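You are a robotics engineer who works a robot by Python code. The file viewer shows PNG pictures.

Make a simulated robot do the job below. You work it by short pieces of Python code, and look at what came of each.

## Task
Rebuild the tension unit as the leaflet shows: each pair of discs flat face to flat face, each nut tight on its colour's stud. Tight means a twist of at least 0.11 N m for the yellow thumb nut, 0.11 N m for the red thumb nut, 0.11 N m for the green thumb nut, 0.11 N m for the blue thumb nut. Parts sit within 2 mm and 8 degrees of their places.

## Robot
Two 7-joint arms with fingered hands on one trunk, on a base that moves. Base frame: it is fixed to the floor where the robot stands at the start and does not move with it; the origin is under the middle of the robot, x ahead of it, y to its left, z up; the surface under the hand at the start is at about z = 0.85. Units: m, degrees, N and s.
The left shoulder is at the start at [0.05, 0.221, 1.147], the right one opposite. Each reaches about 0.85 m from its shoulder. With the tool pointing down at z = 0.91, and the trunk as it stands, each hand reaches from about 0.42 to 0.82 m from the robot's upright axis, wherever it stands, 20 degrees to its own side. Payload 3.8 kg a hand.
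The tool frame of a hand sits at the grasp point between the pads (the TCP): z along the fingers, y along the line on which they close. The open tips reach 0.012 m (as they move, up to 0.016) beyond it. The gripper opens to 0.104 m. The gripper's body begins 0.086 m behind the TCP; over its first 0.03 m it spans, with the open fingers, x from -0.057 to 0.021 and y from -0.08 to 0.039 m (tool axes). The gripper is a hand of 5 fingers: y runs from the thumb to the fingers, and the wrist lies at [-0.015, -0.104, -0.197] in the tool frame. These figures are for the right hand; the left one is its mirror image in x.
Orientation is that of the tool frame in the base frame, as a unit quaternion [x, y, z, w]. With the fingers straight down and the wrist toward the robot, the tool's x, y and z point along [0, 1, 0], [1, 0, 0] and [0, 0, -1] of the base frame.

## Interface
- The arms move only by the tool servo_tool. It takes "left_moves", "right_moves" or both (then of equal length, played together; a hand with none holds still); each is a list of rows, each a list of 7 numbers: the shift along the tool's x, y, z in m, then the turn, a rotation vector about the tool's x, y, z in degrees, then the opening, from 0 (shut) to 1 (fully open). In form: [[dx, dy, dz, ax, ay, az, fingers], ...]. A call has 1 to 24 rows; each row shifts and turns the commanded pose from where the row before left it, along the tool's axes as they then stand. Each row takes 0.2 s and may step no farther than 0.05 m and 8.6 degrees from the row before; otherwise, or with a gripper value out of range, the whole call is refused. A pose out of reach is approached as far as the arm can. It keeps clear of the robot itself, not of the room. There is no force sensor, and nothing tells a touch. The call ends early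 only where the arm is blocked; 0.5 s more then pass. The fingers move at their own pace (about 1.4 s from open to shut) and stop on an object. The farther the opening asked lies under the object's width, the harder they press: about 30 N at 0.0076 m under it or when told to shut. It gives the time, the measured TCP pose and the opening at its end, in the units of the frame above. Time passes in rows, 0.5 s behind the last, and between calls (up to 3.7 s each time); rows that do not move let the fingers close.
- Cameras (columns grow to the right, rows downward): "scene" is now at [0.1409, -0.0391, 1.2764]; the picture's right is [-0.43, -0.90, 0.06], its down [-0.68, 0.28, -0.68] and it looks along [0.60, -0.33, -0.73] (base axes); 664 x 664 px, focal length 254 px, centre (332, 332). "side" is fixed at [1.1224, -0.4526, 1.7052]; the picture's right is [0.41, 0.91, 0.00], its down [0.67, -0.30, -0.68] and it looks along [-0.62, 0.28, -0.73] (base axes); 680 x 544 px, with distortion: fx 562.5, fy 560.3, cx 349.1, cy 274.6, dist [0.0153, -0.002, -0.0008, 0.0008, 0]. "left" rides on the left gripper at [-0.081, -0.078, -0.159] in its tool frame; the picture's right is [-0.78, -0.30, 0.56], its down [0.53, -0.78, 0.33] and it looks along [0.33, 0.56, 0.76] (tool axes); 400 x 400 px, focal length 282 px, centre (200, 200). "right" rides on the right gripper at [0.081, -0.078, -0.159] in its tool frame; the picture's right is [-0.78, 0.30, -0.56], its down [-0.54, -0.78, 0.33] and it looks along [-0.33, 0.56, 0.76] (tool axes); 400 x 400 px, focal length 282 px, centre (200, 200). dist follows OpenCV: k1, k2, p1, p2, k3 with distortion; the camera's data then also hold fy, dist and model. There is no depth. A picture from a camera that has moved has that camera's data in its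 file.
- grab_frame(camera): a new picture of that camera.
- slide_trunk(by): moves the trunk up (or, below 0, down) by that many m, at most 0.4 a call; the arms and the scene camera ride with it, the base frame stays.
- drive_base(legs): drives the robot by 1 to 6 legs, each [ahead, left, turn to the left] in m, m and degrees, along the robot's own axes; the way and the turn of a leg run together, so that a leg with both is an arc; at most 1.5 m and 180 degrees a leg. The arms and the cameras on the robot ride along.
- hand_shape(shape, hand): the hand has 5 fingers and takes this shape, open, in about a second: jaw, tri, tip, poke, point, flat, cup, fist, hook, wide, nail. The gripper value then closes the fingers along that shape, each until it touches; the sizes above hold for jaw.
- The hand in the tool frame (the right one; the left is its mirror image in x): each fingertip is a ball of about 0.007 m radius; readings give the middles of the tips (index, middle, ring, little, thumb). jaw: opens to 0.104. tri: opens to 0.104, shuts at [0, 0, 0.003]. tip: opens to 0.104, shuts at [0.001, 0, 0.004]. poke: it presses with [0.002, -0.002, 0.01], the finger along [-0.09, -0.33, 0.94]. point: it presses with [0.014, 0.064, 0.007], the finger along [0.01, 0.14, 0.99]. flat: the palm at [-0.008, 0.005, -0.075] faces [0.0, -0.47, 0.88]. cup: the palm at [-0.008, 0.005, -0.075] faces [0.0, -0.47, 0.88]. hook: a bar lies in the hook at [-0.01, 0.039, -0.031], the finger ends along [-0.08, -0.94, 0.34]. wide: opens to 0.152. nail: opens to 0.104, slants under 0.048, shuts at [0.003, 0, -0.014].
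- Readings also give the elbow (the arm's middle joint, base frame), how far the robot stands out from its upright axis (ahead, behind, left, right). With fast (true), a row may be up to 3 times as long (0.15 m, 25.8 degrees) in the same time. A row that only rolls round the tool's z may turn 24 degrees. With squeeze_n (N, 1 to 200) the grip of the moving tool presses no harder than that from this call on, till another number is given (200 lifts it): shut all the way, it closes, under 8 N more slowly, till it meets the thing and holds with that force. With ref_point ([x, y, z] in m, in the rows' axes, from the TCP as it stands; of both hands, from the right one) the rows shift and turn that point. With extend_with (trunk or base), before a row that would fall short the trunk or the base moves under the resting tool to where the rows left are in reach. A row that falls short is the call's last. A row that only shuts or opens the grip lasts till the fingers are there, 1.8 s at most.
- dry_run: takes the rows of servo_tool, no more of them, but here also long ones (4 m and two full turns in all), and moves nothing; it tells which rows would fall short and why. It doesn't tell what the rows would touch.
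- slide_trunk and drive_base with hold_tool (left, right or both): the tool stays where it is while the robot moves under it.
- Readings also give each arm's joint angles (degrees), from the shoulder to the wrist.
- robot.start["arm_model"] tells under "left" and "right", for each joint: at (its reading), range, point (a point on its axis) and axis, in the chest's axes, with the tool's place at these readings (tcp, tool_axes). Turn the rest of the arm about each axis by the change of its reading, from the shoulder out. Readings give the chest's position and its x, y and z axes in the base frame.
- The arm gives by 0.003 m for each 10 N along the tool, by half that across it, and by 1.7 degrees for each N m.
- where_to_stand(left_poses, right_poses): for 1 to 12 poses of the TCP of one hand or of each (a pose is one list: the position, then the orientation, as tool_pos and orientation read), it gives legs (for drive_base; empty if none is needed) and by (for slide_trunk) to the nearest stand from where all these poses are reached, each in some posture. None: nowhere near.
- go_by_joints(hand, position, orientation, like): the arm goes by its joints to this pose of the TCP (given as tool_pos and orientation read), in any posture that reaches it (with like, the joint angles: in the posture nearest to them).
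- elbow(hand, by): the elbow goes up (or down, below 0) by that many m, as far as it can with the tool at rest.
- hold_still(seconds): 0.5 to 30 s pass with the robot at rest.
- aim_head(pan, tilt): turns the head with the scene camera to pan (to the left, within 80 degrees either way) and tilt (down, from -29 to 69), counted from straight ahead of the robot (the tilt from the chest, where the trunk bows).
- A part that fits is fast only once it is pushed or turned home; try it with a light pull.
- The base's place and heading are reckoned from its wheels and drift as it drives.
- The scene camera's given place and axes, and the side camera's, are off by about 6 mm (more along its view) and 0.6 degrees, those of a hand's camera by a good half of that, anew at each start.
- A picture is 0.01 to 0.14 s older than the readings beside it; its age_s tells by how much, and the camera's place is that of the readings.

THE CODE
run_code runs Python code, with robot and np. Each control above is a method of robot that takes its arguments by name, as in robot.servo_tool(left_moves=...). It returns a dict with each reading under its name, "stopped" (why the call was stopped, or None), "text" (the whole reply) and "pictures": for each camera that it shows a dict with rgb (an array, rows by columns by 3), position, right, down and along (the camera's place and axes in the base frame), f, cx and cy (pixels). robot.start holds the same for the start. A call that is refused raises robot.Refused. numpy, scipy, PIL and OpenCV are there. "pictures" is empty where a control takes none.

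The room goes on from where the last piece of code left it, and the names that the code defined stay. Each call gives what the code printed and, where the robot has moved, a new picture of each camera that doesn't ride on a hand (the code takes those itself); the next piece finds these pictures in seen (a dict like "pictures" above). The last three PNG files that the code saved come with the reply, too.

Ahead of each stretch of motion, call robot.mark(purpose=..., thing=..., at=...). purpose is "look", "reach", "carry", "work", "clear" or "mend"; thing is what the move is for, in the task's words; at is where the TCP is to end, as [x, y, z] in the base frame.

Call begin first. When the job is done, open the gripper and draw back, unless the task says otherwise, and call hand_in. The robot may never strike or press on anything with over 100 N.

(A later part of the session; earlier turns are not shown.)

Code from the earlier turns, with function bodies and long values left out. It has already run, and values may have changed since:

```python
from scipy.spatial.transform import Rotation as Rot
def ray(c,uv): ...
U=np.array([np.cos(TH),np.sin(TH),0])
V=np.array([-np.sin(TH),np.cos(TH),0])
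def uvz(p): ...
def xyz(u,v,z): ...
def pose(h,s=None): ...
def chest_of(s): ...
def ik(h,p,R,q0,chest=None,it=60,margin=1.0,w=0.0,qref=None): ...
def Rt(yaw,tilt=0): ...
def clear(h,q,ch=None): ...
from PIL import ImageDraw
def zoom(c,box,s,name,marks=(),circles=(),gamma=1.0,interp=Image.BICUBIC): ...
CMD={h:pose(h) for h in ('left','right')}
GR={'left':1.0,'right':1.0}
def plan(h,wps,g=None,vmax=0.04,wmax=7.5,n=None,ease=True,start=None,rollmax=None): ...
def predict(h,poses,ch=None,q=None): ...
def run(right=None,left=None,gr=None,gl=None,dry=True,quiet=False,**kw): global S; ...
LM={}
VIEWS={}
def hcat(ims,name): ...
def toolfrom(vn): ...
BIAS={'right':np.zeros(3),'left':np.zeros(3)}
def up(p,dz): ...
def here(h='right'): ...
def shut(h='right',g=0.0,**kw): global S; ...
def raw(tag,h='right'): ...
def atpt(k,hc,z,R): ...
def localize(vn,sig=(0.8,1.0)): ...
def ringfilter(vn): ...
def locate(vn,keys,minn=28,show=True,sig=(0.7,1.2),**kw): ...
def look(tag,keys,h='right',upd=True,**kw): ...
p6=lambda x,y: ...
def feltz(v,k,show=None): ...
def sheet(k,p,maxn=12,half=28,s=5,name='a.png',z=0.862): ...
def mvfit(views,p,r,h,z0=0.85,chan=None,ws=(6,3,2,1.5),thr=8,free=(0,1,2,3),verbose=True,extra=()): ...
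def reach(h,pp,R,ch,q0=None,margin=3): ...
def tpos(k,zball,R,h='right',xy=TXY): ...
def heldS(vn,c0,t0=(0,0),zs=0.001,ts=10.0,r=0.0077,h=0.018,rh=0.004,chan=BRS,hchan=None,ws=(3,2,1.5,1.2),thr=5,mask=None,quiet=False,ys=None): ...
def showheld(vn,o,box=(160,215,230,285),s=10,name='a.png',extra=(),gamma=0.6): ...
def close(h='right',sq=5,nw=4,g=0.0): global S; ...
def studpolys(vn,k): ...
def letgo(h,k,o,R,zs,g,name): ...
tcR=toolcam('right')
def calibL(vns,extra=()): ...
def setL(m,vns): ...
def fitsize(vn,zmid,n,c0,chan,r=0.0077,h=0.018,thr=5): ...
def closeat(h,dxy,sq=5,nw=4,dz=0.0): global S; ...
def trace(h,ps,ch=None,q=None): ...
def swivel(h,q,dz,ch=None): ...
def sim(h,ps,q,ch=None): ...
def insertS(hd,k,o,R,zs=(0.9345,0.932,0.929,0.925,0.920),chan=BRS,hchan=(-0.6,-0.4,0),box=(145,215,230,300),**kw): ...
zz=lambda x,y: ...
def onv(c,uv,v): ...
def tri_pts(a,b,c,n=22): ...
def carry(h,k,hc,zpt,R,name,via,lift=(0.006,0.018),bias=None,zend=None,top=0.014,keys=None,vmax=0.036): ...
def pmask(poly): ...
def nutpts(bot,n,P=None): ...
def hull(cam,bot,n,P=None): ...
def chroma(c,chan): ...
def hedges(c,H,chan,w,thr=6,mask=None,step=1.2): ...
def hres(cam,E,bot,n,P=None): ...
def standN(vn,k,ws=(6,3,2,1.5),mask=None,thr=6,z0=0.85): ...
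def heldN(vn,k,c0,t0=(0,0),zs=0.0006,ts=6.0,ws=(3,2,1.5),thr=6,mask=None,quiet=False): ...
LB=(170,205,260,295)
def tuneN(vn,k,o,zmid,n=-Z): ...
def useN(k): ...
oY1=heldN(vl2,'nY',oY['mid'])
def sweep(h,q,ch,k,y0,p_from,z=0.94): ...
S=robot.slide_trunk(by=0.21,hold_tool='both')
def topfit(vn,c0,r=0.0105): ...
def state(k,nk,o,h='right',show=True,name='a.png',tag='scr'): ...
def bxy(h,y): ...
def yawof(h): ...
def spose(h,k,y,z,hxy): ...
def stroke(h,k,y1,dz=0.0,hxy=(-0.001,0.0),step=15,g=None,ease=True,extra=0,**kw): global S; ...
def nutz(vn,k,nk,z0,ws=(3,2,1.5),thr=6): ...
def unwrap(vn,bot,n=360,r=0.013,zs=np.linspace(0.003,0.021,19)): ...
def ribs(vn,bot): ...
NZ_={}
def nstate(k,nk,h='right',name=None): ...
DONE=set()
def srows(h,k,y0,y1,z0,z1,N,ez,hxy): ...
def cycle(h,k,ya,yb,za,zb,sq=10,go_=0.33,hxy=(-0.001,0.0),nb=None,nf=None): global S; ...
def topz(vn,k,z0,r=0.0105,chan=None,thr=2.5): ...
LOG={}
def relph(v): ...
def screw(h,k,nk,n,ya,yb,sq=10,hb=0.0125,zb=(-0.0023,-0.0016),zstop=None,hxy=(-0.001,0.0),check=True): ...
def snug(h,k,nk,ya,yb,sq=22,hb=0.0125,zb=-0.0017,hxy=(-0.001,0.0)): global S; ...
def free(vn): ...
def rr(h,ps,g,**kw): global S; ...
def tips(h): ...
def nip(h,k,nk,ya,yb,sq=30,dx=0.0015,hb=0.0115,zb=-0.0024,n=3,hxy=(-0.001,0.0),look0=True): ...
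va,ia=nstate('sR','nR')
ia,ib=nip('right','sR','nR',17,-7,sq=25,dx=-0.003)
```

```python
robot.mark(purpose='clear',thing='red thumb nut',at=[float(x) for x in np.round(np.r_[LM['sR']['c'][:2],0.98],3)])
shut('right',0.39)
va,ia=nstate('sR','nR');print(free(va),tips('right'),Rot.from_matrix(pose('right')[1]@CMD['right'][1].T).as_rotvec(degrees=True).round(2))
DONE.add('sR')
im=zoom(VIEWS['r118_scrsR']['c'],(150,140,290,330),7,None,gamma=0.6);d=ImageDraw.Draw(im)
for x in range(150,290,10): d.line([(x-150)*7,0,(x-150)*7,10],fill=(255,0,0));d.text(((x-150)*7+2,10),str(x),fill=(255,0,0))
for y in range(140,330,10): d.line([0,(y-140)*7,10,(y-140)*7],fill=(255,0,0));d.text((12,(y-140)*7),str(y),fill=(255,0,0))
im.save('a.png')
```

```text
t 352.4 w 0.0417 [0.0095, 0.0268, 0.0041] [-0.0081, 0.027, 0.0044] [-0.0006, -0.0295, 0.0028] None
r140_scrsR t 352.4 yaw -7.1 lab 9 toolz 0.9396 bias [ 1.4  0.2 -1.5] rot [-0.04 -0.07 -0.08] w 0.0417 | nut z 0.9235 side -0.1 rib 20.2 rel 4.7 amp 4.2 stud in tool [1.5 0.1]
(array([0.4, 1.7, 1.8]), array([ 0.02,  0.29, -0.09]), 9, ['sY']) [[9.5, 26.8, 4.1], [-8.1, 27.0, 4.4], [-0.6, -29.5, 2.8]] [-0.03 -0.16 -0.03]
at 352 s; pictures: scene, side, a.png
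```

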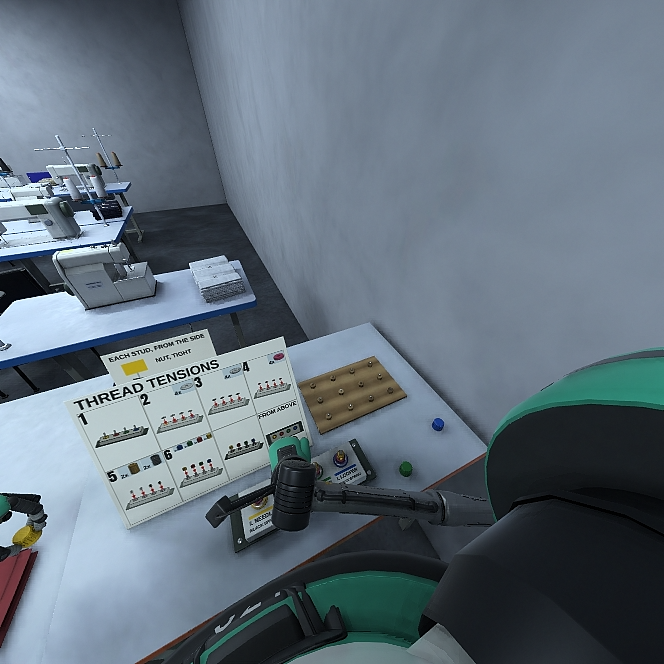

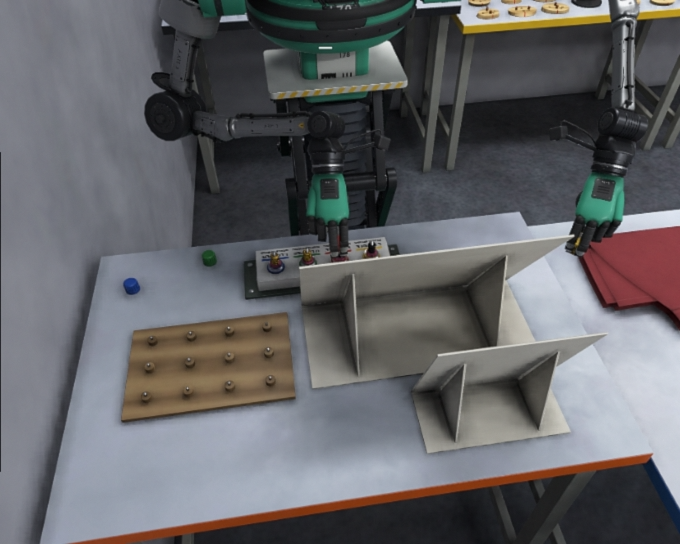

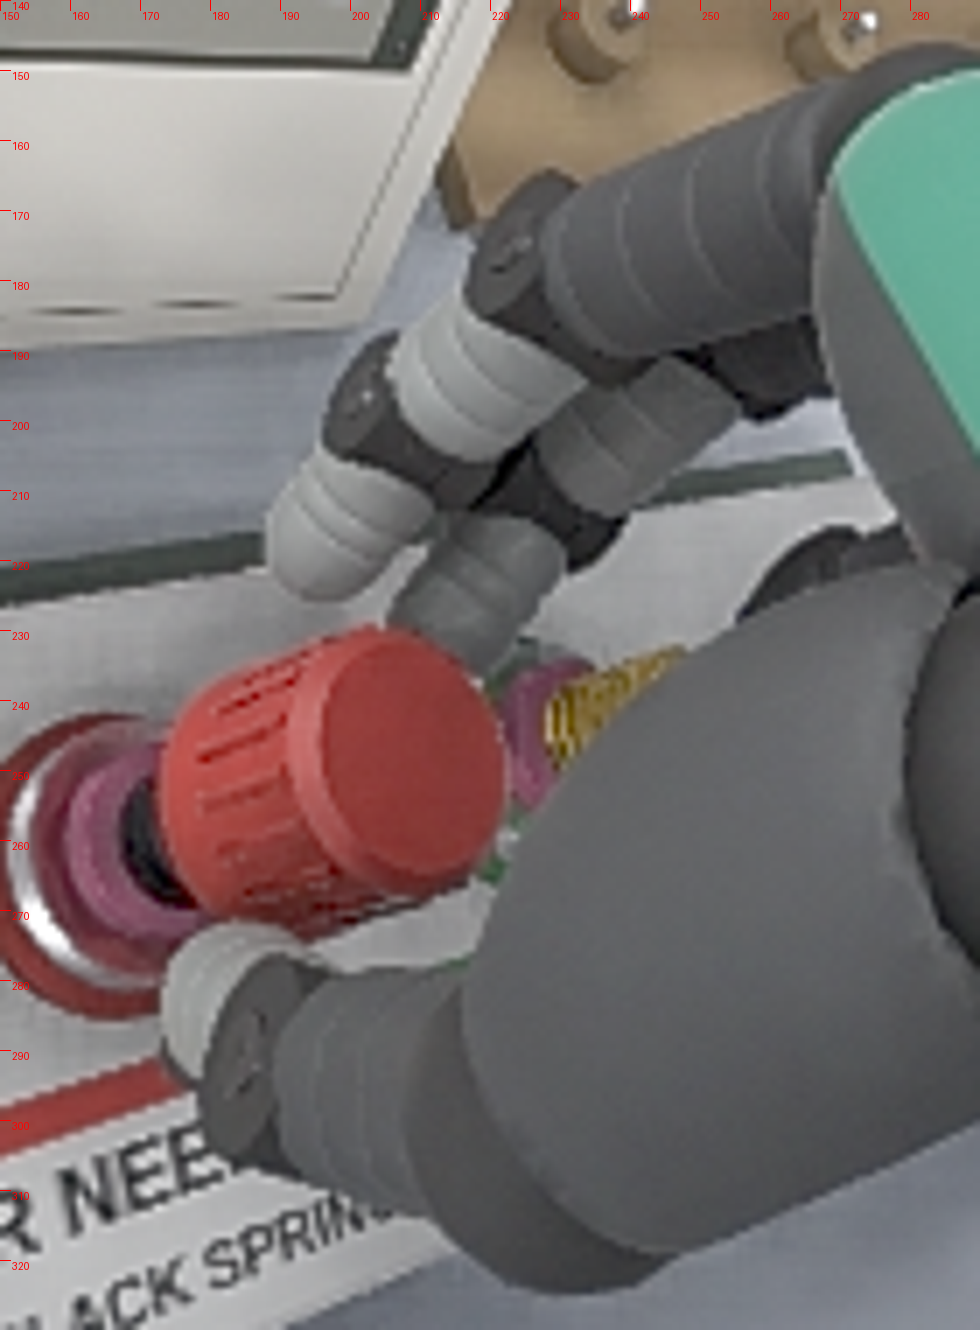

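```python
for nm,px,x in (('DIP',(202,197),0.0165),('PIP',(223,175),0.018),('IP',(185.5,291),0.0095)):
    o_,d_=ray(tcR,px);print(nm,o_+d_*(x-o_[0])/d_[0])
ql0=np.array(S['left_joint angles']);ch=chest_of(S)
for dz in (0,-0.05,-0.1):
    print('swivel',dz);q=swivel('left',ql0,dz)
    P=np.r_[LM['sY']['c'][:2],0.94];ps=plan('left',[(xyz(0.43,0.3,0.97),Rt(-20)),(P,Rt(10))]);q,*a=sim('left',ps,q);print('  ',q.round(),a)
    mx=0;w=(9,'')
    for y in range(5,-205,-5):
        q2,e,pts=ik('left',P,Rt(y),q);mx=max(mx,np.abs(q2-q).max());q=q2;w=min(w,clear('left',q))
        if y in(-80,-200): print('     ',y,q.round(),uvz(pts[3]).round(2))
    print('   max rate',mx/5,w)
for yaw in (0,20,40,60,80):
    ps=plan('right',[(up(here(),0.04),CMD['right'][1]),(xyz(0.327,-0.306,0.868),Rt(yaw))]);print(yaw,sim('right',ps,np.array(S['right_joint angles'])))
```

```text
DIP [ 0.0165  0.0303 -0.0119]
PIP [ 0.018   0.0379 -0.0345]
IP [ 0.0095 -0.0362 -0.0212]
swivel 0
   [ 44.  31. -93. 120.   6. -94. 100.] [(0.07, 'fing', array([0.48, 0.38, 0.96])), np.float64(0.0001), np.float64(1.174), array([0.28, 0.35, 1.17])]
      -80 [  86.   39. -127.  114.   63.  -19.    7.] [0.34 0.39 1.33]
      -200 [  80.    8. -117.   78.  114.  -85. -136.] [0.39 0.24 1.3 ]
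   max rate 4.674892616421513 (np.float64(0.043), 'wrist')
swivel -0.05
   [  1.  19. -54. 120. -22. -89.  64.] [(0.07, 'fing', array([0.48, 0.38, 0.96])), np.float64(0.0001), np.float64(1.083), array([0.12, 0.3 , 1.08])]
      -80 [ 30.  44. -65. 114.  59. -52. -24.] [0.23 0.41 1.18]
      -200 [  57.   12.  -86.   78.   86. -106. -132.] [0.35 0.26 1.21]
   max rate 1.3834715346709174 (np.float64(0.042), 'wrist')
swivel -0.1
   [-12.   8. -43. 120. -32. -82.  51.] [(0.07, 'fing', array([0.48, 0.38, 0.96])), np.float64(0.0001), np.float64(1.076), array([0.06, 0.24, 1.08])]
      -80 [ 16.  37. -49. 114.  54. -62. -31.] [0.19 0.38 1.14]
      -200 [  50.   12.  -77.   78.   78. -112. -133.] [0.33 0.26 1.18]
   max rate 1.1545976416558603 (np.float64(0.042), 'wrist')
0 (array([-29.7307,  82.9863, -36.9183, 125.1243, -21.8002, -40.238 , 101.5068]), (0.024, 'upper', array([ 0.33, -0.31,  0.87])), np.float64(0.0001), np.float64(1.098), array([ 0.1 , -0.51,  1.31]))
20 (array([-26.6359,  87.9806, -39.5187, 121.5257, -29.0316, -23.2321,  97.1393]), (0.021, 'upper', array([ 0.33, -0.31,  0.87])), np.float64(0.0001), np.float64(1.098), array([ 0.11, -0.51,  1.33]))
40 (array([-20.2178,  89.1845, -42.7885, 116.8   , -30.0408,  -5.4221,  84.6147]), (0.02, 'upper', array([ 0.34, -0.27,  0.89])), np.float64(0.0001), np.float64(1.098), array([ 0.12, -0.51,  1.34]))
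60 (array([ -0.1082,  87.629 , -57.9735, 111.5158, 128.3829, -12.8589, -88.2052]), (0.021, 'upper', array([ 0.34, -0.27,  0.89])), np.float64(0.0001), np.float64(1.098), array([ 0.12, -0.51,  1.33]))
80 (array([  8.05  ,  83.9834, -60.41  , 106.3373, 122.4432, -30.6229, -97.4322]), (0.023, 'upper', array([ 0.34, -0.25,  0.9 ])), np.float64(0.0001), np.float64(1.098), array([ 0.13, -0.51,  1.31]))
at 352 s; pictures: none, as the robot has not moved
```

```python
def simcycles(h,k,q,ya,yb,n,z=0.94):
    P=np.r_[LM[k]['c'][:2],z];w=(9,'');mx=0;em=0;q6=0
    for i in range(n):
        for y in list(np.linspace(ya,yb,20))+list(np.linspace(yb,ya,20))*(i<n-1):
            q2,e,pts=ik(h,P,Rt(y),q);mx=max(mx,np.abs(q2-q).max()/(abs(ya-yb)/19));q=q2;w=min(w,clear(h,q));em=max(em,e);q6=min(q6,q[5])
    return q,w,round(mx,2),round(em,4),round(q6)
qr0=np.array(S['right_joint angles']);p0=here();R0=CMD['right'][1]
for dz in (0,-0.015,-0.03):
    q=swivel('right',qr0,dz);print('swivel',dz,q.round())
    ps=plan('right',[(up(p0,0.04),R0),(xyz(0.37,-0.2,0.97),Rt(10)),(xyz(0.327,-0.306,0.868),Rt(20))]);q,*a=sim('right',ps,q);print('   green',q.round(),a[0],a[3])
    ps=plan('right',[(xyz(0.34,-0.27,0.95),Rt(50)),(np.r_[LM['sG']['c'][:2],0.95],Rt(175))],start=ps[-1]);q,*a=sim('right',ps,q);print('   to sG',q.round(),a[0],a[1])
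    q,*a=simcycles('right','sG',q,175,-40,9);print('   cycles',q.round(),a)
    ps=plan('right',[(xyz(0.39,-0.3,0.97),Rt(-20)),(xyz(0.382,-0.46,0.868),Rt(-10))],start=(np.r_[LM['sG']['c'][:2],0.97],Rt(-40)));q,*a=sim('right',ps,q);print('   blue',q.round(),a[0],a[3])
    ps=plan('right',[(xyz(0.39,-0.33,0.95),Rt(20)),(np.r_[LM['sB']['c'][:2],0.95],Rt(175))],start=ps[-1]);q,*a=sim('right',ps,q);print('   to sB',q.round(),a[0],a[1])
    q,*a=simcycles('right','sB',q,175,-40,9);print('   cycles',q.round(),a)
```

```text
swivel 0 [  4.  27. -57. 123. -16. -88.  67.]
   green [-26.  88. -40. 122. -29. -23.  97.] (0.02, 'upper', array([ 0.35, -0.26,  0.93])) [ 0.11 -0.51  1.33]
   to sG [-65. 146.  32. 114. -45.  54.  46.] (0.02, 'upper', array([ 0.33, -0.3 ,  0.88])) 0.091
   cycles [-65. 146.  -2. 139. 163.  59.  10.] [(np.float64(0.087), 'fing'), np.float64(5.83), np.float64(0.1903), 0]
   blue [-65. 114. -12. 106. 142.  33. -20.] (0.035, 'elbow', array([ 0.38, -0.46,  0.87])) [ 0.22 -0.49  1.39]
   to sB [-65. 146.  27. 110. -44.  56.  39.] (0.043, 'elbow', array([ 0.38, -0.44,  0.88])) 0.0601
   cycles [-65. 146.  -7. 137. 163.  60.  11.] [(np.float64(0.082), 'fing'), np.float64(3.5), np.float64(0.156), 0]
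swivel -0.015 [ -6.  20. -48. 123. -23. -84.  57.]
   green [-59.  71.   0. 122.   1. -19.  54.] (0.031, 'upper', array([ 0.35, -0.26,  0.93])) [ 0.04 -0.49  1.29]
   to sG [ -65.  146.   32.  114.  135.  -54. -134.] (0.021, 'upper', array([ 0.35, -0.25,  0.95])) 0.0911
   cycles [-65. 146.  -2. 139. 163.  59.  10.] [(np.float64(0.087), 'fing'), np.float64(5.83), np.float64(0.1903), -53]
   blue [-65. 114. -12. 106. 142.  33. -20.] (0.035, 'elbow', array([ 0.38, -0.46,  0.87])) [ 0.22 -0.49  1.39]
   to sB [-65. 146.  27. 110. -44.  56.  39.] (0.043, 'elbow', array([ 0.38, -0.44,  0.88])) 0.0601
   cycles [-65. 146.  -7. 137. 163.  60.  11.] [(np.float64(0.082), 'fing'), np.float64(3.5), np.float64(0.156), 0]
swivel -0.03 [-13.  12. -41. 123. -28. -80.  49.]
   green [-58.  59.   5. 122.  22. -21.  23.] (0.048, 'fing', array([ 0.33, -0.31,  0.87])) [-0.   -0.47  1.26]
   to sG [ -65.  146.   32.  114.  135.  -54. -134.] (0.021, 'upper', array([ 0.35, -0.25,  0.95])) 0.0911
   cycles [-65. 146.  -2. 139. 163.  59.  10.] [(np.float64(0.087), 'fing'), np.float64(5.83), np.float64(0.1903), -53]
   blue [-65. 114. -12. 106. 142.  33. -20.] (0.035, 'elbow', array([ 0.38, -0.46,  0.87])) [ 0.22 -0.49  1.39]
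   to sB [-65. 146.  27. 110. -44.  56.  39.] (0.043, 'elbow', array([ 0.38, -0.44,  0.88])) 0.0601
   cycles [-65. 146.  -7. 137. 163.  60.  11.] [(np.float64(0.082), 'fing'), np.float64(3.5), np.float64(0.156), 0]
at 352 s; pictures: none, as the robot has not moved
```

```python
def simp(h,q,wps,start,lab,n=None):
    ps=plan(h,wps,start=start,vmax=0.035,wmax=7.5);mx=0;qq=q
    for p,R in ps:
        q2=ik(h,p,R,qq)[0];mx=max(mx,np.abs(q2-qq).max());qq=q2
    q,*a=sim(h,ps,q);print('   ',lab,len(ps),q.round(),a[0],a[1],'maxstep',round(mx));return q,ps[-1]
for dz in (-0.02,-0.035):
  for mode in (0,1):
    q=swivel('right',qr0,dz);print('swivel',dz,'mode',mode,q.round());st=(p0,R0)
    if mode==0:
        q,st=simp('right',q,[(up(p0,0.04),R0),(xyz(0.37,-0.2,0.97),Rt(-5)),(xyz(0.327,-0.306,0.868),Rt(-5))],st,'green')
        q,st=simp('right',q,[(xyz(0.345,-0.27,0.95),Rt(0)),(xyz(0.395,-0.15,0.975),Rt(40)),(np.r_[LM['sG']['c'][:2],0.965],Rt(110)),(np.r_[LM['sG']['c'][:2],0.955],Rt(175))],st,'to sG')
    else:
        q,st=simp('right',q,[(up(p0,0.04),Rt(5)),(xyz(0.39,-0.14,0.98),Rt(70)),(xyz(0.34,-0.27,0.95),Rt(110)),(xyz(0.327,-0.306,0.868),Rt(120))],st,'green')
        q,st=simp('right',q,[(xyz(0.345,-0.27,0.95),Rt(130)),(np.r_[LM['sG']['c'][:2],0.955],Rt(175))],st,'to sG')
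    q,*a=simcycles('right','sG',q,175,-40,9);print('    cycles',q.round(),a)
    q,st=simp('right',q,[(xyz(0.39,-0.3,0.97),Rt(-25)),(xyz(0.382,-0.46,0.868),Rt(-20))],(np.r_[LM['sG']['c'][:2],0.97],Rt(-30)),'blue')
    q,st=simp('right',q,[(xyz(0.39,-0.4,0.95),Rt(-15)),(xyz(0.40,-0.21,0.975),Rt(20)),(np.r_[LM['sB']['c'][:2],0.965],Rt(100)),(np.r_[LM['sB']['c'][:2],0.955],Rt(175))],st,'to sB')
    q,*a=simcycles('right','sB',q,175,-40,9);print('    cycles',q.round(),a)
```

```text
swivel -0.02 mode 0 [-13.  12. -41. 123. -28. -80.  49.]
    green 12 [-54.  41.   3. 126.  -0. -37.  46.] (0.048, 'fing', array([ 0.33, -0.31,  0.87])) 0.0001 maxstep 9
    to sG 30 [  43.   31.  -65.   92.   83. -107. -118.] (0.05, 'wrist', array([ 0.4 , -0.1 ,  0.95])) 0.0001 maxstep 11
    cycles [  18.   33.  -66.  122.   -6. -108.  103.] [(np.float64(0.044), 'wrist'), np.float64(2.02), np.float64(0.0001), -108]
    blue 13 [  3.  91. -64. 108. -11. -30. 117.] (0.019, 'upper', array([ 0.39, -0.34,  0.96])) 0.0001 maxstep 10
    to sB 34 [  47.   43.  -70.   96.   89. -103. -124.] (0.019, 'upper', array([ 0.38, -0.45,  0.89])) 0.0001 maxstep 16
    cycles [  23.   49.  -70.  128.    2. -101.  109.] [(np.float64(0.037), 'upper'), np.float64(2.43), np.float64(0.0001), -102]
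swivel -0.02 mode 1 [-13.  12. -41. 123. -28. -80.  49.]
    green 21 [  -6.   64.  -28.   98.   94.  -74. -112.] (0.033, 'upper', array([ 0.35, -0.25,  0.96])) 0.0 maxstep 13
    to sG 10 [  35.   27.  -55.   92.   75. -114. -119.] (0.046, 'upper', array([ 0.34, -0.29,  0.93])) 0.0 maxstep 6
    cycles [   2.   25.  -51.  122.  -21. -105.   88.] [(np.float64(0.044), 'wrist'), np.float64(1.75), np.float64(0.0001), -112]
    blue 13 [-37.  92. -24. 108. -12. -30. 120.] (0.02, 'upper', array([ 0.39, -0.31,  0.97])) 0.0001 maxstep 15
    to sB 34 [-65. 146.  27. 110. -43.  57.  39.] (0.022, 'upper', array([ 0.38, -0.45,  0.89])) 0.0568 maxstep 12
    cycles [-65. 146.  -7. 137. 163.  60.  11.] [(np.float64(0.082), 'fing'), np.float64(3.5), np.float64(0.156), 0]
swivel -0.035 mode 0 [-13.  12. -41. 123. -28. -80.  49.]
    green 12 [-54.  41.   3. 126.  -0. -37.  46.] (0.048, 'fing', array([ 0.33, -0.31,  0.87])) 0.0001 maxstep 9
    to sG 30 [  43.   31.  -65.   92.   83. -107. -118.] (0.05, 'wrist', array([ 0.4 , -0.1 ,  0.95])) 0.0001 maxstep 11
    cycles [  18.   33.  -66.  122.   -6. -108.  103.] [(np.float64(0.044), 'wrist'), np.float64(2.02), np.float64(0.0001), -108]
    blue 13 [  3.  91. -64. 108. -11. -30. 117.] (0.019, 'upper', array([ 0.39, -0.34,  0.96])) 0.0001 maxstep 10
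    to sB 34 [  47.   43.  -70.   96.   89. -103. -124.] (0.019, 'upper', array([ 0.38, -0.45,  0.89])) 0.0001 maxstep 16
    cycles [  23.   49.  -70.  128.    2. -101.  109.] [(np.float64(0.037), 'upper'), np.float64(2.43), np.float64(0.0001), -102]
swivel -0.035 mode 1 [-13.  12. -41. 123. -28. -80.  49.]
    green 21 [  -6.   64.  -28.   98.   94.  -74. -112.] (0.033, 'upper', array([ 0.35, -0.25,  0.96])) 0.0 maxstep 13
    to sG 10 [  35.   27.  -55.   92.   75. -114. -119.] (0.046, 'upper', array([ 0.34, -0.29,  0.93])) 0.0 maxstep 6
    cycles [   2.   25.  -51.  122.  -21. -105.   88.] [(np.float64(0.044), 'wrist'), np.float64(1.75), np.float64(0.0001), -112]
    blue 13 [-37.  92. -24. 108. -12. -30. 120.] (0.02, 'upper', array([ 0.39, -0.31,  0.97])) 0.0001 maxstep 15
    to sB 34 [-65. 146.  27. 110. -43.  57.  39.] (0.022, 'upper', array([ 0.38, -0.45,  0.89])) 0.0568 maxstep 12
    cycles [-65. 146.  -7. 137. 163.  60.  11.] [(np.float64(0.082), 'fing'), np.float64(3.5), np.float64(0.156), 0]
at 352 s; pictures: none, as the robot has not moved
```

```python
p0=here();R0=CMD['right'][1]
run([(up(p0,0.012),R0),(up(p0,0.03),R0),(up(p0,0.04),R0)],quiet=True)
robot.mark(purpose='reach',thing='green thumb nut',at=[float(x) for x in np.round(np.r_[LM['nG']['c'][:2],0.868],3)])
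S=robot.elbow(hand='right',by=-0.02);print(S['time_s'],S['right_joint angles'],uvz(np.array(S['right_elbow'])),S['stopped'])
robot.mark(purpose='carry',thing='yellow thumb nut on the yellow stud',at=[float(x) for x in np.round(np.r_[LM['sY']['c'][:2],0.94],3)])
S=robot.elbow(hand='left',by=-0.04);print(S['time_s'],S['left_joint angles'],uvz(np.array(S['left_elbow'])),S['stopped'],S['left_gripper_width'])
for h in ('left','right'):
    p,R=pose(h);print(h,uvz(p-CMD[h][0])*1e3)
vl3=raw('midnY','left');useN('nY');oY2=heldN(vl3,'nY',oY1['mid'],ts=3);showheld(vl3,oY2,box=LB,s=8,name='a.png')
q=np.array(S['right_joint angles']);st=CMD['right']
q,st=simp('right',q,[(xyz(0.37,-0.2,0.975),Rt(-6)),(xyz(0.327,-0.306,0.868),Rt(-5))],st,'green')
q,st=simp('right',q,[(xyz(0.345,-0.27,0.95),Rt(0)),(xyz(0.395,-0.15,0.975),Rt(40)),(np.r_[LM['sG']['c'][:2],0.965],Rt(110)),(np.r_[LM['sG']['c'][:2],0.955],Rt(175))],st,'to sG')
print(simcycles('right','sG',q,175,-40,9))
q=np.array(S['left_joint angles']);st=CMD['left']
q,st=simp('left',q,[(xyz(0.43,0.3,0.97),Rt(-20)),(np.r_[LM['sY']['c'][:2],0.955],Rt(20))],st,'to sY')
print(simcycles('left','sY',q,20,-195,9))
```

```text
354.2 [-4.0, 18.6, -47.0, 128.5, -21.2, -90.9, 53.9] [ 0.1037 -0.2954  1.0835] None
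356.3 [-3.9, 79.7, -23.9, 98.4, 93.9, -29.9, -30.5] [0.1253 0.5063 1.3052] None 0.0203
left [-1.1115  2.8202  1.2   ]
right [ 0.817   0.268  -3.1204]
mid [0.0025 0.0019 0.0048] bot [0.0022 0.0022 0.0166] n [ 0.0246 -0.0183 -0.9995] tilt 1.8 inl 52 103 med -0.07
    green 11 [-54.  58.  -4. 126. -11. -39.  71.] (0.048, 'fing', array([ 0.33, -0.31,  0.87])) 0.0035 maxstep 10
    to sG 30 [  45.   32.  -68.   92.   85. -105. -117.] (0.024, 'upper', array([ 0.36, -0.23,  0.96])) 0.0001 maxstep 17
(array([  21.6058,   34.3083,  -70.155 ,  121.6347,   -3.6655, -108.5128,  106.7387]), (np.float64(0.043), 'wrist'), np.float64(2.09), np.float64(0.0001), -109)
    to sY 14 [  5.  17. -58. 119. -23. -99.  74.] (0.069, 'fing', array([0.47, 0.37, 0.96])) 0.0001 maxstep 24
(array([  79.3287,    9.5464, -116.3197,   78.2841,  115.0149,  -83.7247, -132.3974]), (np.float64(0.042), 'wrist'), np.float64(3.7), np.float64(0.0001), -102)
at 356 s; pictures: scene, side, a.png
```

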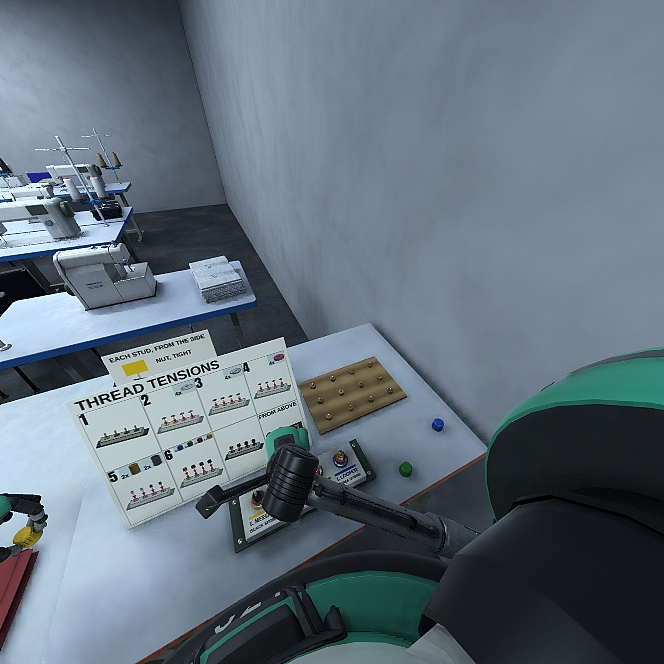

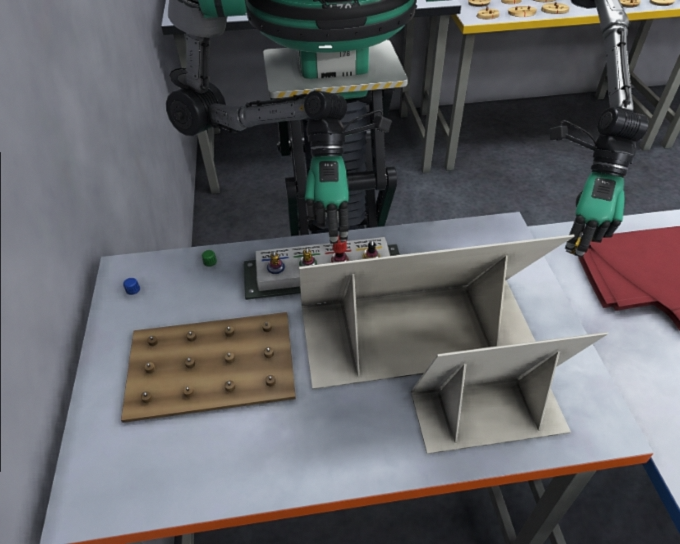

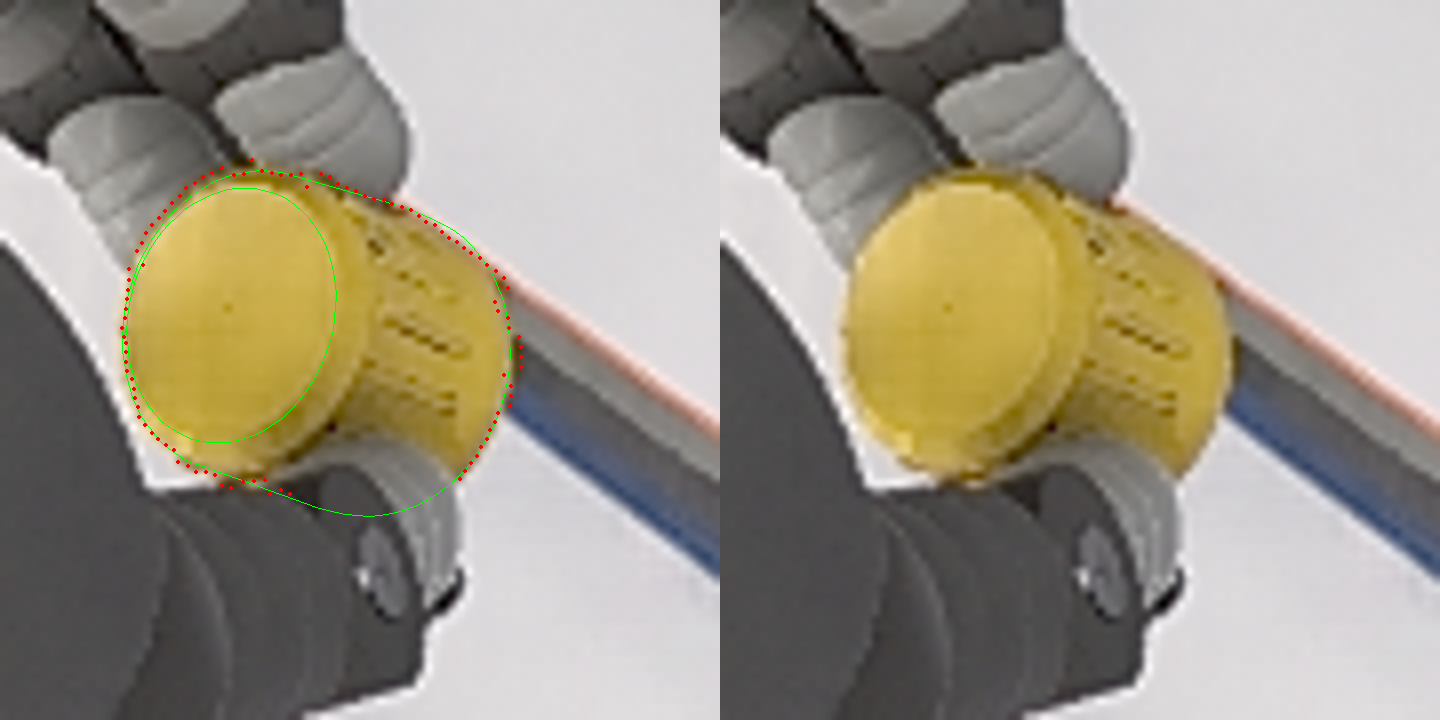

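```python
R20=Rt(20);RG=Rt(-5);hcY=np.array([0.0022,0.002,0.0166])
bl=np.array([-0.0008,0.0012,0.001]);tl=atpt('sY',hcY,0.938,R20)-bl
pl=plan('left',[(xyz(0.435,0.30,0.972),Rt(-18)),(up(tl,0.016),R20)],vmax=0.036)+[(up(tl,0.004),R20),(tl,R20)]
br=np.array([0.001,-0.0005,-0.002]);tr=np.r_[LM['nG']['c'][:2],0.90]-br
pr=plan('right',[(xyz(0.375,-0.2,0.975),Rt(-6)),(tr+xyz(0.006,0.012,0.025),RG),(tr,RG)],n=12)
print(len(pl),len(pr),sim('left',pl,np.array(S['left_joint angles']))[1:3],sim('right',pr,np.array(S['right_joint angles']))[1:3])
assert predict('left',pl)[2][0]>0.02 and predict('right',pr)[2][0]>0.02
run(right=pr,left=pl)
vn=look('oversY',['sG','sB'],h='left',sig=(1.5,1.0))
useN('nY');o2=heldN(vn,'nY',oY2['mid'],ts=3)
p,R=toolfrom(vn);print('bot - stud',uvz(p+R@o2['bot']-LM['sY']['c']),'axis',uvz(R@o2['n']),tips('left'))
showheld(vn,o2,box=(175,200,275,300),s=8,extra=studpolys(vn,'sY'))
zoom(VIEWS[vn]['c'],(0,0,400,400),3,'b.png',gamma=0.7);
```

```text
15 12 ((0.068, 'fing', array([0.47, 0.36, 0.96])), np.float64(0.0001)) ((0.051, 'upper', array([ 0.34, -0.27,  0.95])), np.float64(0.0015))
right t 359.7 uvz [ 0.3269 -0.3044  0.9008] err mm [ 1.2  1.2 -1.2] deg [0.09 0.07 0.26] w 0.0417 q [-60.5, 56.5, 4.9, 132.3, -4.7, -40.9, 64.3]
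left t 359.7 uvz [0.4042 0.0254 0.9533] err mm [-0.9  3.2 -0.3] deg [-0.08  0.08 -0.33] w 0.0194 q [6.2, 17.8, -58.6, 119.3, -22.0, -99.1, 74.4]

l142_oversY labels 7 0.02 noise [-0.9 -3.8  0.8 -0.1  0.1 -0.3] tool [0.4044 0.0215 0.9541] bias [-0.7 -0.7  0.5] rot [-0.05  0.04 -0.18]
mid [0.0025 0.0005 0.0046] bot [0.0023 0.0004 0.0164] n [ 0.02    0.0035 -0.9998] tilt 1.2 inl 61 100 med -0.1
bot - stud [-0.0012 -0.0022  0.0482] axis [-0.003   0.021   0.9998] [[-8.6, 14.8, 3.1], [8.6, 17.4, 4.7], [1.3, -18.6, 3.1]]
at 360 s; pictures: scene, side, a.png, b.png
```

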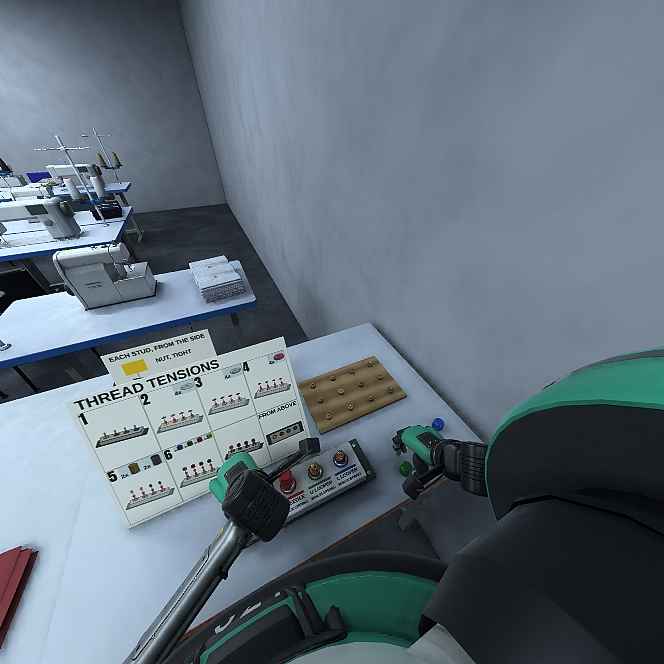

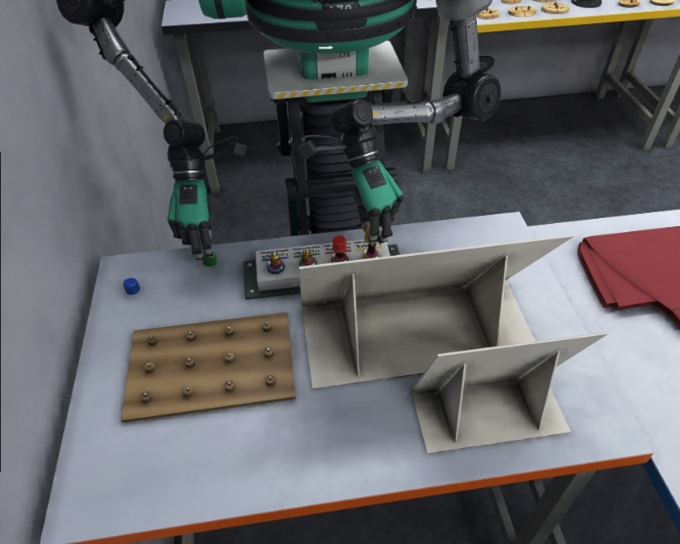

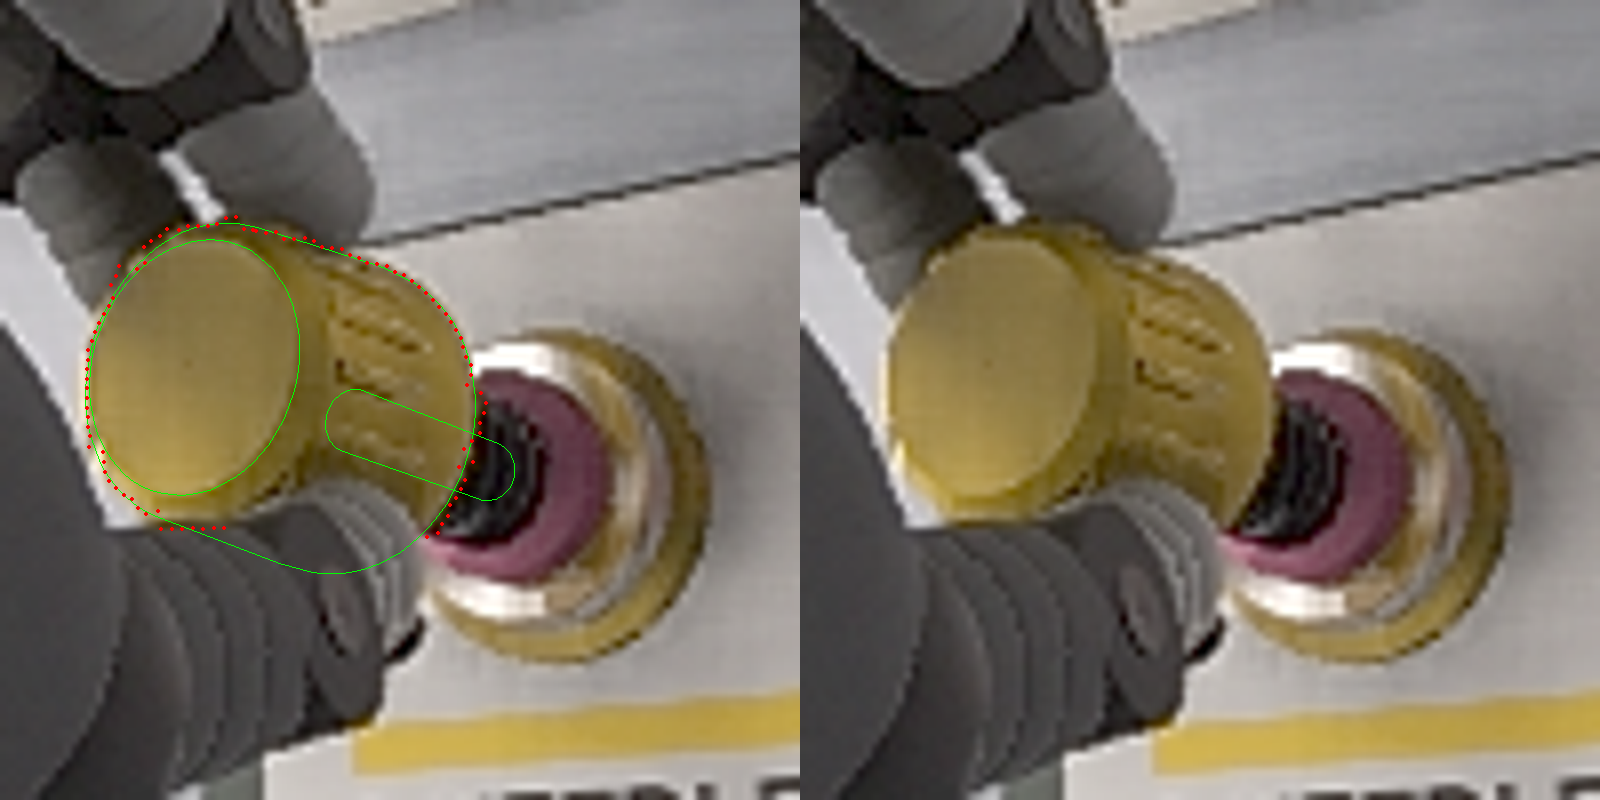

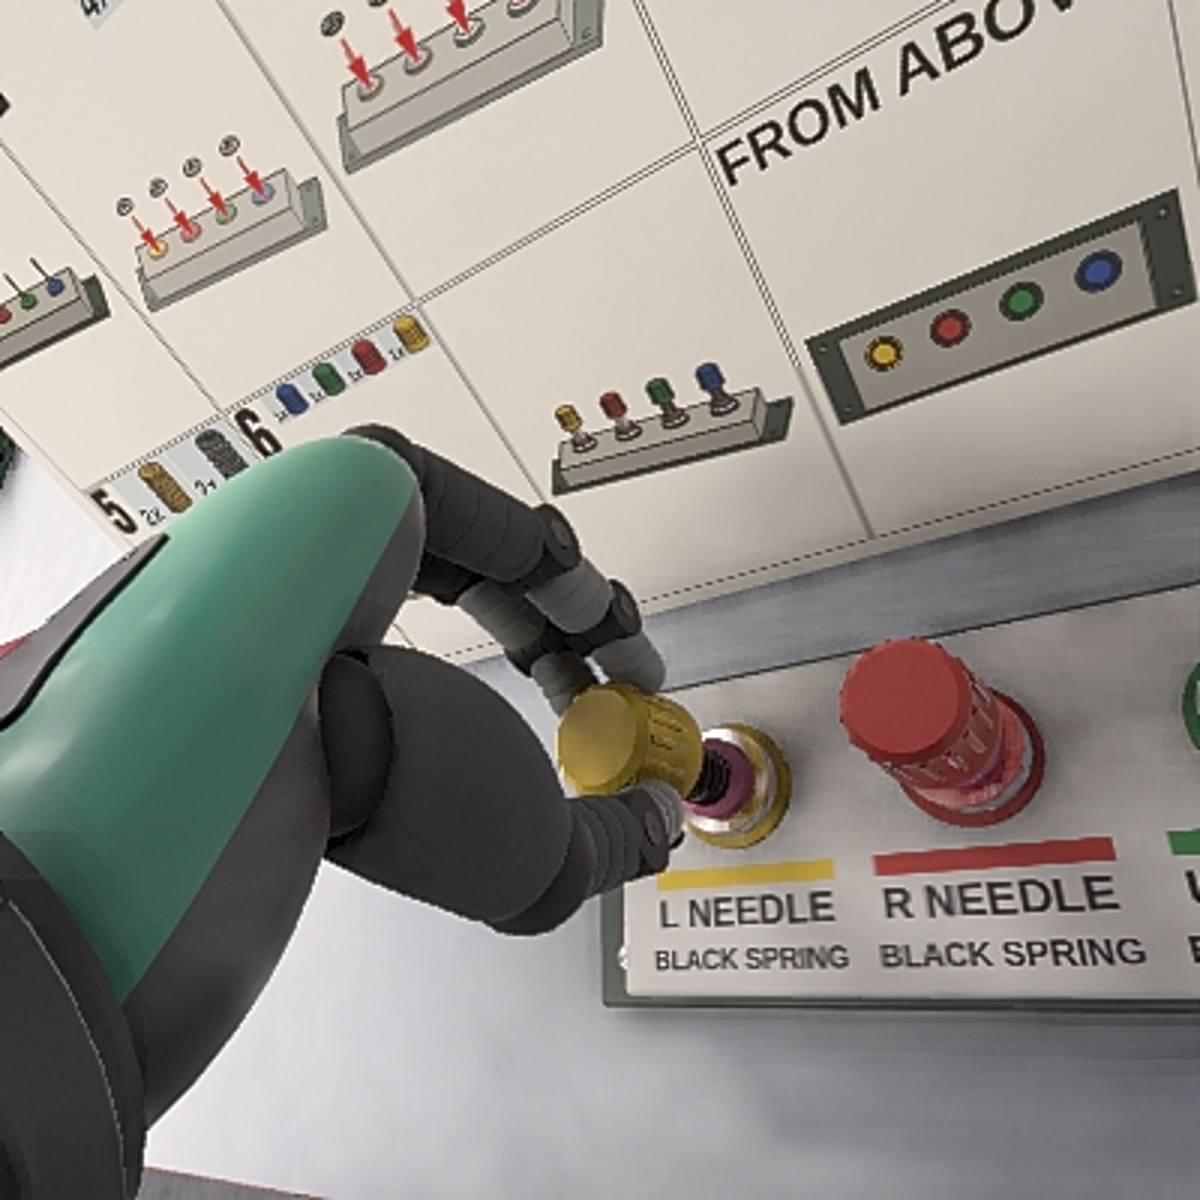

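```python
import inspect
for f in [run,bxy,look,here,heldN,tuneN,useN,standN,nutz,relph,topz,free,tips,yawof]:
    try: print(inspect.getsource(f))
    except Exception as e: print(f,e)
print(U,V,vn,o2,NZ_,LOG)
print(uvz(CMD['left'][0]),S['left_joint angles'],S['left_fingertips'])
```

```text
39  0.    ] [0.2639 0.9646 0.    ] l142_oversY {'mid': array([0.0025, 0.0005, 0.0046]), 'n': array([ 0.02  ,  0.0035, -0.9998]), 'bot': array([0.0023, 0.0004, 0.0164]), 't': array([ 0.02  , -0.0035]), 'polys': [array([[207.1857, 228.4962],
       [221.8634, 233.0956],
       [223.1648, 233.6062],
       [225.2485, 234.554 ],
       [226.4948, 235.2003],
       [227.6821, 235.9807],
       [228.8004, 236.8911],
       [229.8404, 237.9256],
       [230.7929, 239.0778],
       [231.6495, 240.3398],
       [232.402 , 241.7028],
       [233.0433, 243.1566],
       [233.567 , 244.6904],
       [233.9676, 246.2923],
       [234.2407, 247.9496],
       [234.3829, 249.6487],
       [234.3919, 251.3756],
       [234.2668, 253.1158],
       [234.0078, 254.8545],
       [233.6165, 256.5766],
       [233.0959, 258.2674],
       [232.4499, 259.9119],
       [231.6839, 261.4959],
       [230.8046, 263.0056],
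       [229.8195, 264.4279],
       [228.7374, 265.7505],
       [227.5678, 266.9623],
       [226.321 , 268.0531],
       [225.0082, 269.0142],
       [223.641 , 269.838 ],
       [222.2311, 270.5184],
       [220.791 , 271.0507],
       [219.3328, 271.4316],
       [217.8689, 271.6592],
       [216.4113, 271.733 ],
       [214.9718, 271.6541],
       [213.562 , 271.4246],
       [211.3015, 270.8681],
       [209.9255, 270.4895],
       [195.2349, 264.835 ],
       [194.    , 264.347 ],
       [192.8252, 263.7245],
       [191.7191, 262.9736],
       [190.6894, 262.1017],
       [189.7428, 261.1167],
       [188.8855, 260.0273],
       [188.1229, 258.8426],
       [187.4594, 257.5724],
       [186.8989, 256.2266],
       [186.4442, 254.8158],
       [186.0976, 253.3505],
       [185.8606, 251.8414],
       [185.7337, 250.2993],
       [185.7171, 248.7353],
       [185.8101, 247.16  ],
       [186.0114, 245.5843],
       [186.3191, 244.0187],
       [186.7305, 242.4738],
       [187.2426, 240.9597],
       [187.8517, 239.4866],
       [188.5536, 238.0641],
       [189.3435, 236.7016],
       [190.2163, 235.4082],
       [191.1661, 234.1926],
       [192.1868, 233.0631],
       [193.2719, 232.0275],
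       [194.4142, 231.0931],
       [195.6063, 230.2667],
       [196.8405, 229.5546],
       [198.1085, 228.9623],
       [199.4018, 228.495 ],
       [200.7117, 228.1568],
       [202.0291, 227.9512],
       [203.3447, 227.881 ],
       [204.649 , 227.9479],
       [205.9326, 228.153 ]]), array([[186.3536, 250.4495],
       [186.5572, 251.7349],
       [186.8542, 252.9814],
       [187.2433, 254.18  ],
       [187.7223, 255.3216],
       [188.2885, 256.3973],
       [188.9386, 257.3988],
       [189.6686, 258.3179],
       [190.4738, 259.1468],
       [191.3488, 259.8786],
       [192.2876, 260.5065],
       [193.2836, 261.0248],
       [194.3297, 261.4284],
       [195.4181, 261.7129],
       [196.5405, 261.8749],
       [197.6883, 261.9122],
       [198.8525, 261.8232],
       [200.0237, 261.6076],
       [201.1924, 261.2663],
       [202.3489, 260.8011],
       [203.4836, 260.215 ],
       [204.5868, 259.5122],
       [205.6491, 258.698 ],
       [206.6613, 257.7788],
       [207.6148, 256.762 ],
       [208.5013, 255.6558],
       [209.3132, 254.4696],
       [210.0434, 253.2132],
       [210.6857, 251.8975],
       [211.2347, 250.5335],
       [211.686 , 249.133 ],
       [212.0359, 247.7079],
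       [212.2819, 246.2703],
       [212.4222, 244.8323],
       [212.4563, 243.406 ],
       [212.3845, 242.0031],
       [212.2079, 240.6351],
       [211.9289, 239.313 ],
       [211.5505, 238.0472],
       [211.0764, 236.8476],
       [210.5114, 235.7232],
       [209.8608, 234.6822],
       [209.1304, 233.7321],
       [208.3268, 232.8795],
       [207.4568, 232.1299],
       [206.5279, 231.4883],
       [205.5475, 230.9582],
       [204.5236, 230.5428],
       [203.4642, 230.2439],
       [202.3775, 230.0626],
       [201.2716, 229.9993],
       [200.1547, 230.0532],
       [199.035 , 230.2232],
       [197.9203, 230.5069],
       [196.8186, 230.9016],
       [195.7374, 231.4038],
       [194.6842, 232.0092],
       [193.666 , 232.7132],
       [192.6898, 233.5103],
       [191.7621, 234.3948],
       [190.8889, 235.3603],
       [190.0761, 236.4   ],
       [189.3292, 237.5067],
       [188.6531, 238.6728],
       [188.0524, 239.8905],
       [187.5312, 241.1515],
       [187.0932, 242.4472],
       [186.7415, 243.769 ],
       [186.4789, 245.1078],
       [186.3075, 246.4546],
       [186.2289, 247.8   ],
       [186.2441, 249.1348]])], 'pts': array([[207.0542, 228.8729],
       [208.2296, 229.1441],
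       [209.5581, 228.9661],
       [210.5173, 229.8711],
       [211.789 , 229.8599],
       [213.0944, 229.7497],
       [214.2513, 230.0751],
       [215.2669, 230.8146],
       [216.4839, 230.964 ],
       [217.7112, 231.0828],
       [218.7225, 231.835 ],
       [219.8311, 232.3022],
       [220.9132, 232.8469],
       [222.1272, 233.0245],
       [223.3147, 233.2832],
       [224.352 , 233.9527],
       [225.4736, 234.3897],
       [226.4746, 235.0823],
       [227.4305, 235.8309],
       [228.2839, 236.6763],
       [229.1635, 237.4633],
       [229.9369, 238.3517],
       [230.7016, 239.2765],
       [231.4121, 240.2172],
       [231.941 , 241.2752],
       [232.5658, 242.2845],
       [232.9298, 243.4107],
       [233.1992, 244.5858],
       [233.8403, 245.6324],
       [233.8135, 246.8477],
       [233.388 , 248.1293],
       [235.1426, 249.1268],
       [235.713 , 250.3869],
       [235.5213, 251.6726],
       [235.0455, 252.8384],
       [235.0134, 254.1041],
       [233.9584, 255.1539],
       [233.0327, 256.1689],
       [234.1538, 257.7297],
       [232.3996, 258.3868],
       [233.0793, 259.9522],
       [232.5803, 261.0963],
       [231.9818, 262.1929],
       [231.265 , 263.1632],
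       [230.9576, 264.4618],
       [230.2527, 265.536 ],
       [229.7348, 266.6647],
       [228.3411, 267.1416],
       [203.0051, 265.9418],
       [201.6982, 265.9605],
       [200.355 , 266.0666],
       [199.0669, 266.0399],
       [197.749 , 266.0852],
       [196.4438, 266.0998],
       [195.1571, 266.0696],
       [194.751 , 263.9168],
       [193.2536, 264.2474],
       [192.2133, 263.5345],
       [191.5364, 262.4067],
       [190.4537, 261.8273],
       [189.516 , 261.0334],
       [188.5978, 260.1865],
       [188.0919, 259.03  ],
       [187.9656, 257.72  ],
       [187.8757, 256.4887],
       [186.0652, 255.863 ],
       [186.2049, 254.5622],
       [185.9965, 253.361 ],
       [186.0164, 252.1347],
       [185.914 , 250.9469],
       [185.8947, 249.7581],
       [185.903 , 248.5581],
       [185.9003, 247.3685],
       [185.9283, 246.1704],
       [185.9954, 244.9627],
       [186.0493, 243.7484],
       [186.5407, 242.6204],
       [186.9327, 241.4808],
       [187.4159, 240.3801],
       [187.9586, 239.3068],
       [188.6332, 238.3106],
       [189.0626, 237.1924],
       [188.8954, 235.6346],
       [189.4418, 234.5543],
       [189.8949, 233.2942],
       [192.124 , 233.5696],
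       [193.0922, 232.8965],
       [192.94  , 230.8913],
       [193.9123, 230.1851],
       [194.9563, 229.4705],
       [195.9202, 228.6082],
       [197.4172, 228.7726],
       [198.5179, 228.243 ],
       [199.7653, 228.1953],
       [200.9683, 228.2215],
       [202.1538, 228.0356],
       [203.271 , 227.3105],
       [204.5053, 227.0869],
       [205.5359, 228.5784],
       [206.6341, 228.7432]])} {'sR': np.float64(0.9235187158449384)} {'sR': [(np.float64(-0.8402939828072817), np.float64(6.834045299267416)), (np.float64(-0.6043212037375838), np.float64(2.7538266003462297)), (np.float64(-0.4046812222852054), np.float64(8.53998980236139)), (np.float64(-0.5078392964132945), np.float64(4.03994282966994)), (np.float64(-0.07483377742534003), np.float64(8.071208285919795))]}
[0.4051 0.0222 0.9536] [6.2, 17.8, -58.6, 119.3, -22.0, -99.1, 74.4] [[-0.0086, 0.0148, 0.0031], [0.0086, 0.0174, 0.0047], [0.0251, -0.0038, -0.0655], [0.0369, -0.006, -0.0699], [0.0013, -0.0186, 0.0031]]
at 360 s; pictures: none, as the robot has not moved
```

```python
useN('nY')
tg=lambda z:(atpt('sY',o2['bot'],z,R20)-BIAS['left'],R20)
robot.mark(purpose='carry',thing='yellow thumb nut onto the yellow stud',at=[float(x) for x in np.round(tg(0.926)[0],3)])
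run(left=[tg(0.9360),tg(0.9345),tg(0.9315),tg(0.9285),tg(0.9258),tg(0.9258)])
vn,o3=state('sY','nY',o2,h='left')
print(free(vn))
```

```text
left t 361.2 uvz [0.4046 0.0255 0.9437] err mm [-1.7  1.1  2. ] deg [ 0.08 -0.08 -0.16] w 0.0198 q [5.8, 18.1, -58.5, 118.1, -22.3, -97.5, 75.1]
l143_scrsY t 361.2 yaw 19.9 labels 7 tool [0.4053 0.0227 0.9443] bias [-1.  -1.7  2.6] read [-1.7  1.1  2. ] rot [ 0.02 -0.03 -0.1 ] w 0.0198
   nut mid in tool [2.3 0.3 4.6] n [0.   0.01] stud in tool [3.1 1. ] tips [[-8.4, 13.4, 4.6], [8.5, 17.3, 3.4], [0.0, -17.9, 3.1]]
(array([-1.2, -1.2, -2.5]), array([-0.1 ,  0.31, -0.12]), 7, ['sR'])
at 361 s; pictures: scene, side, a.png
```

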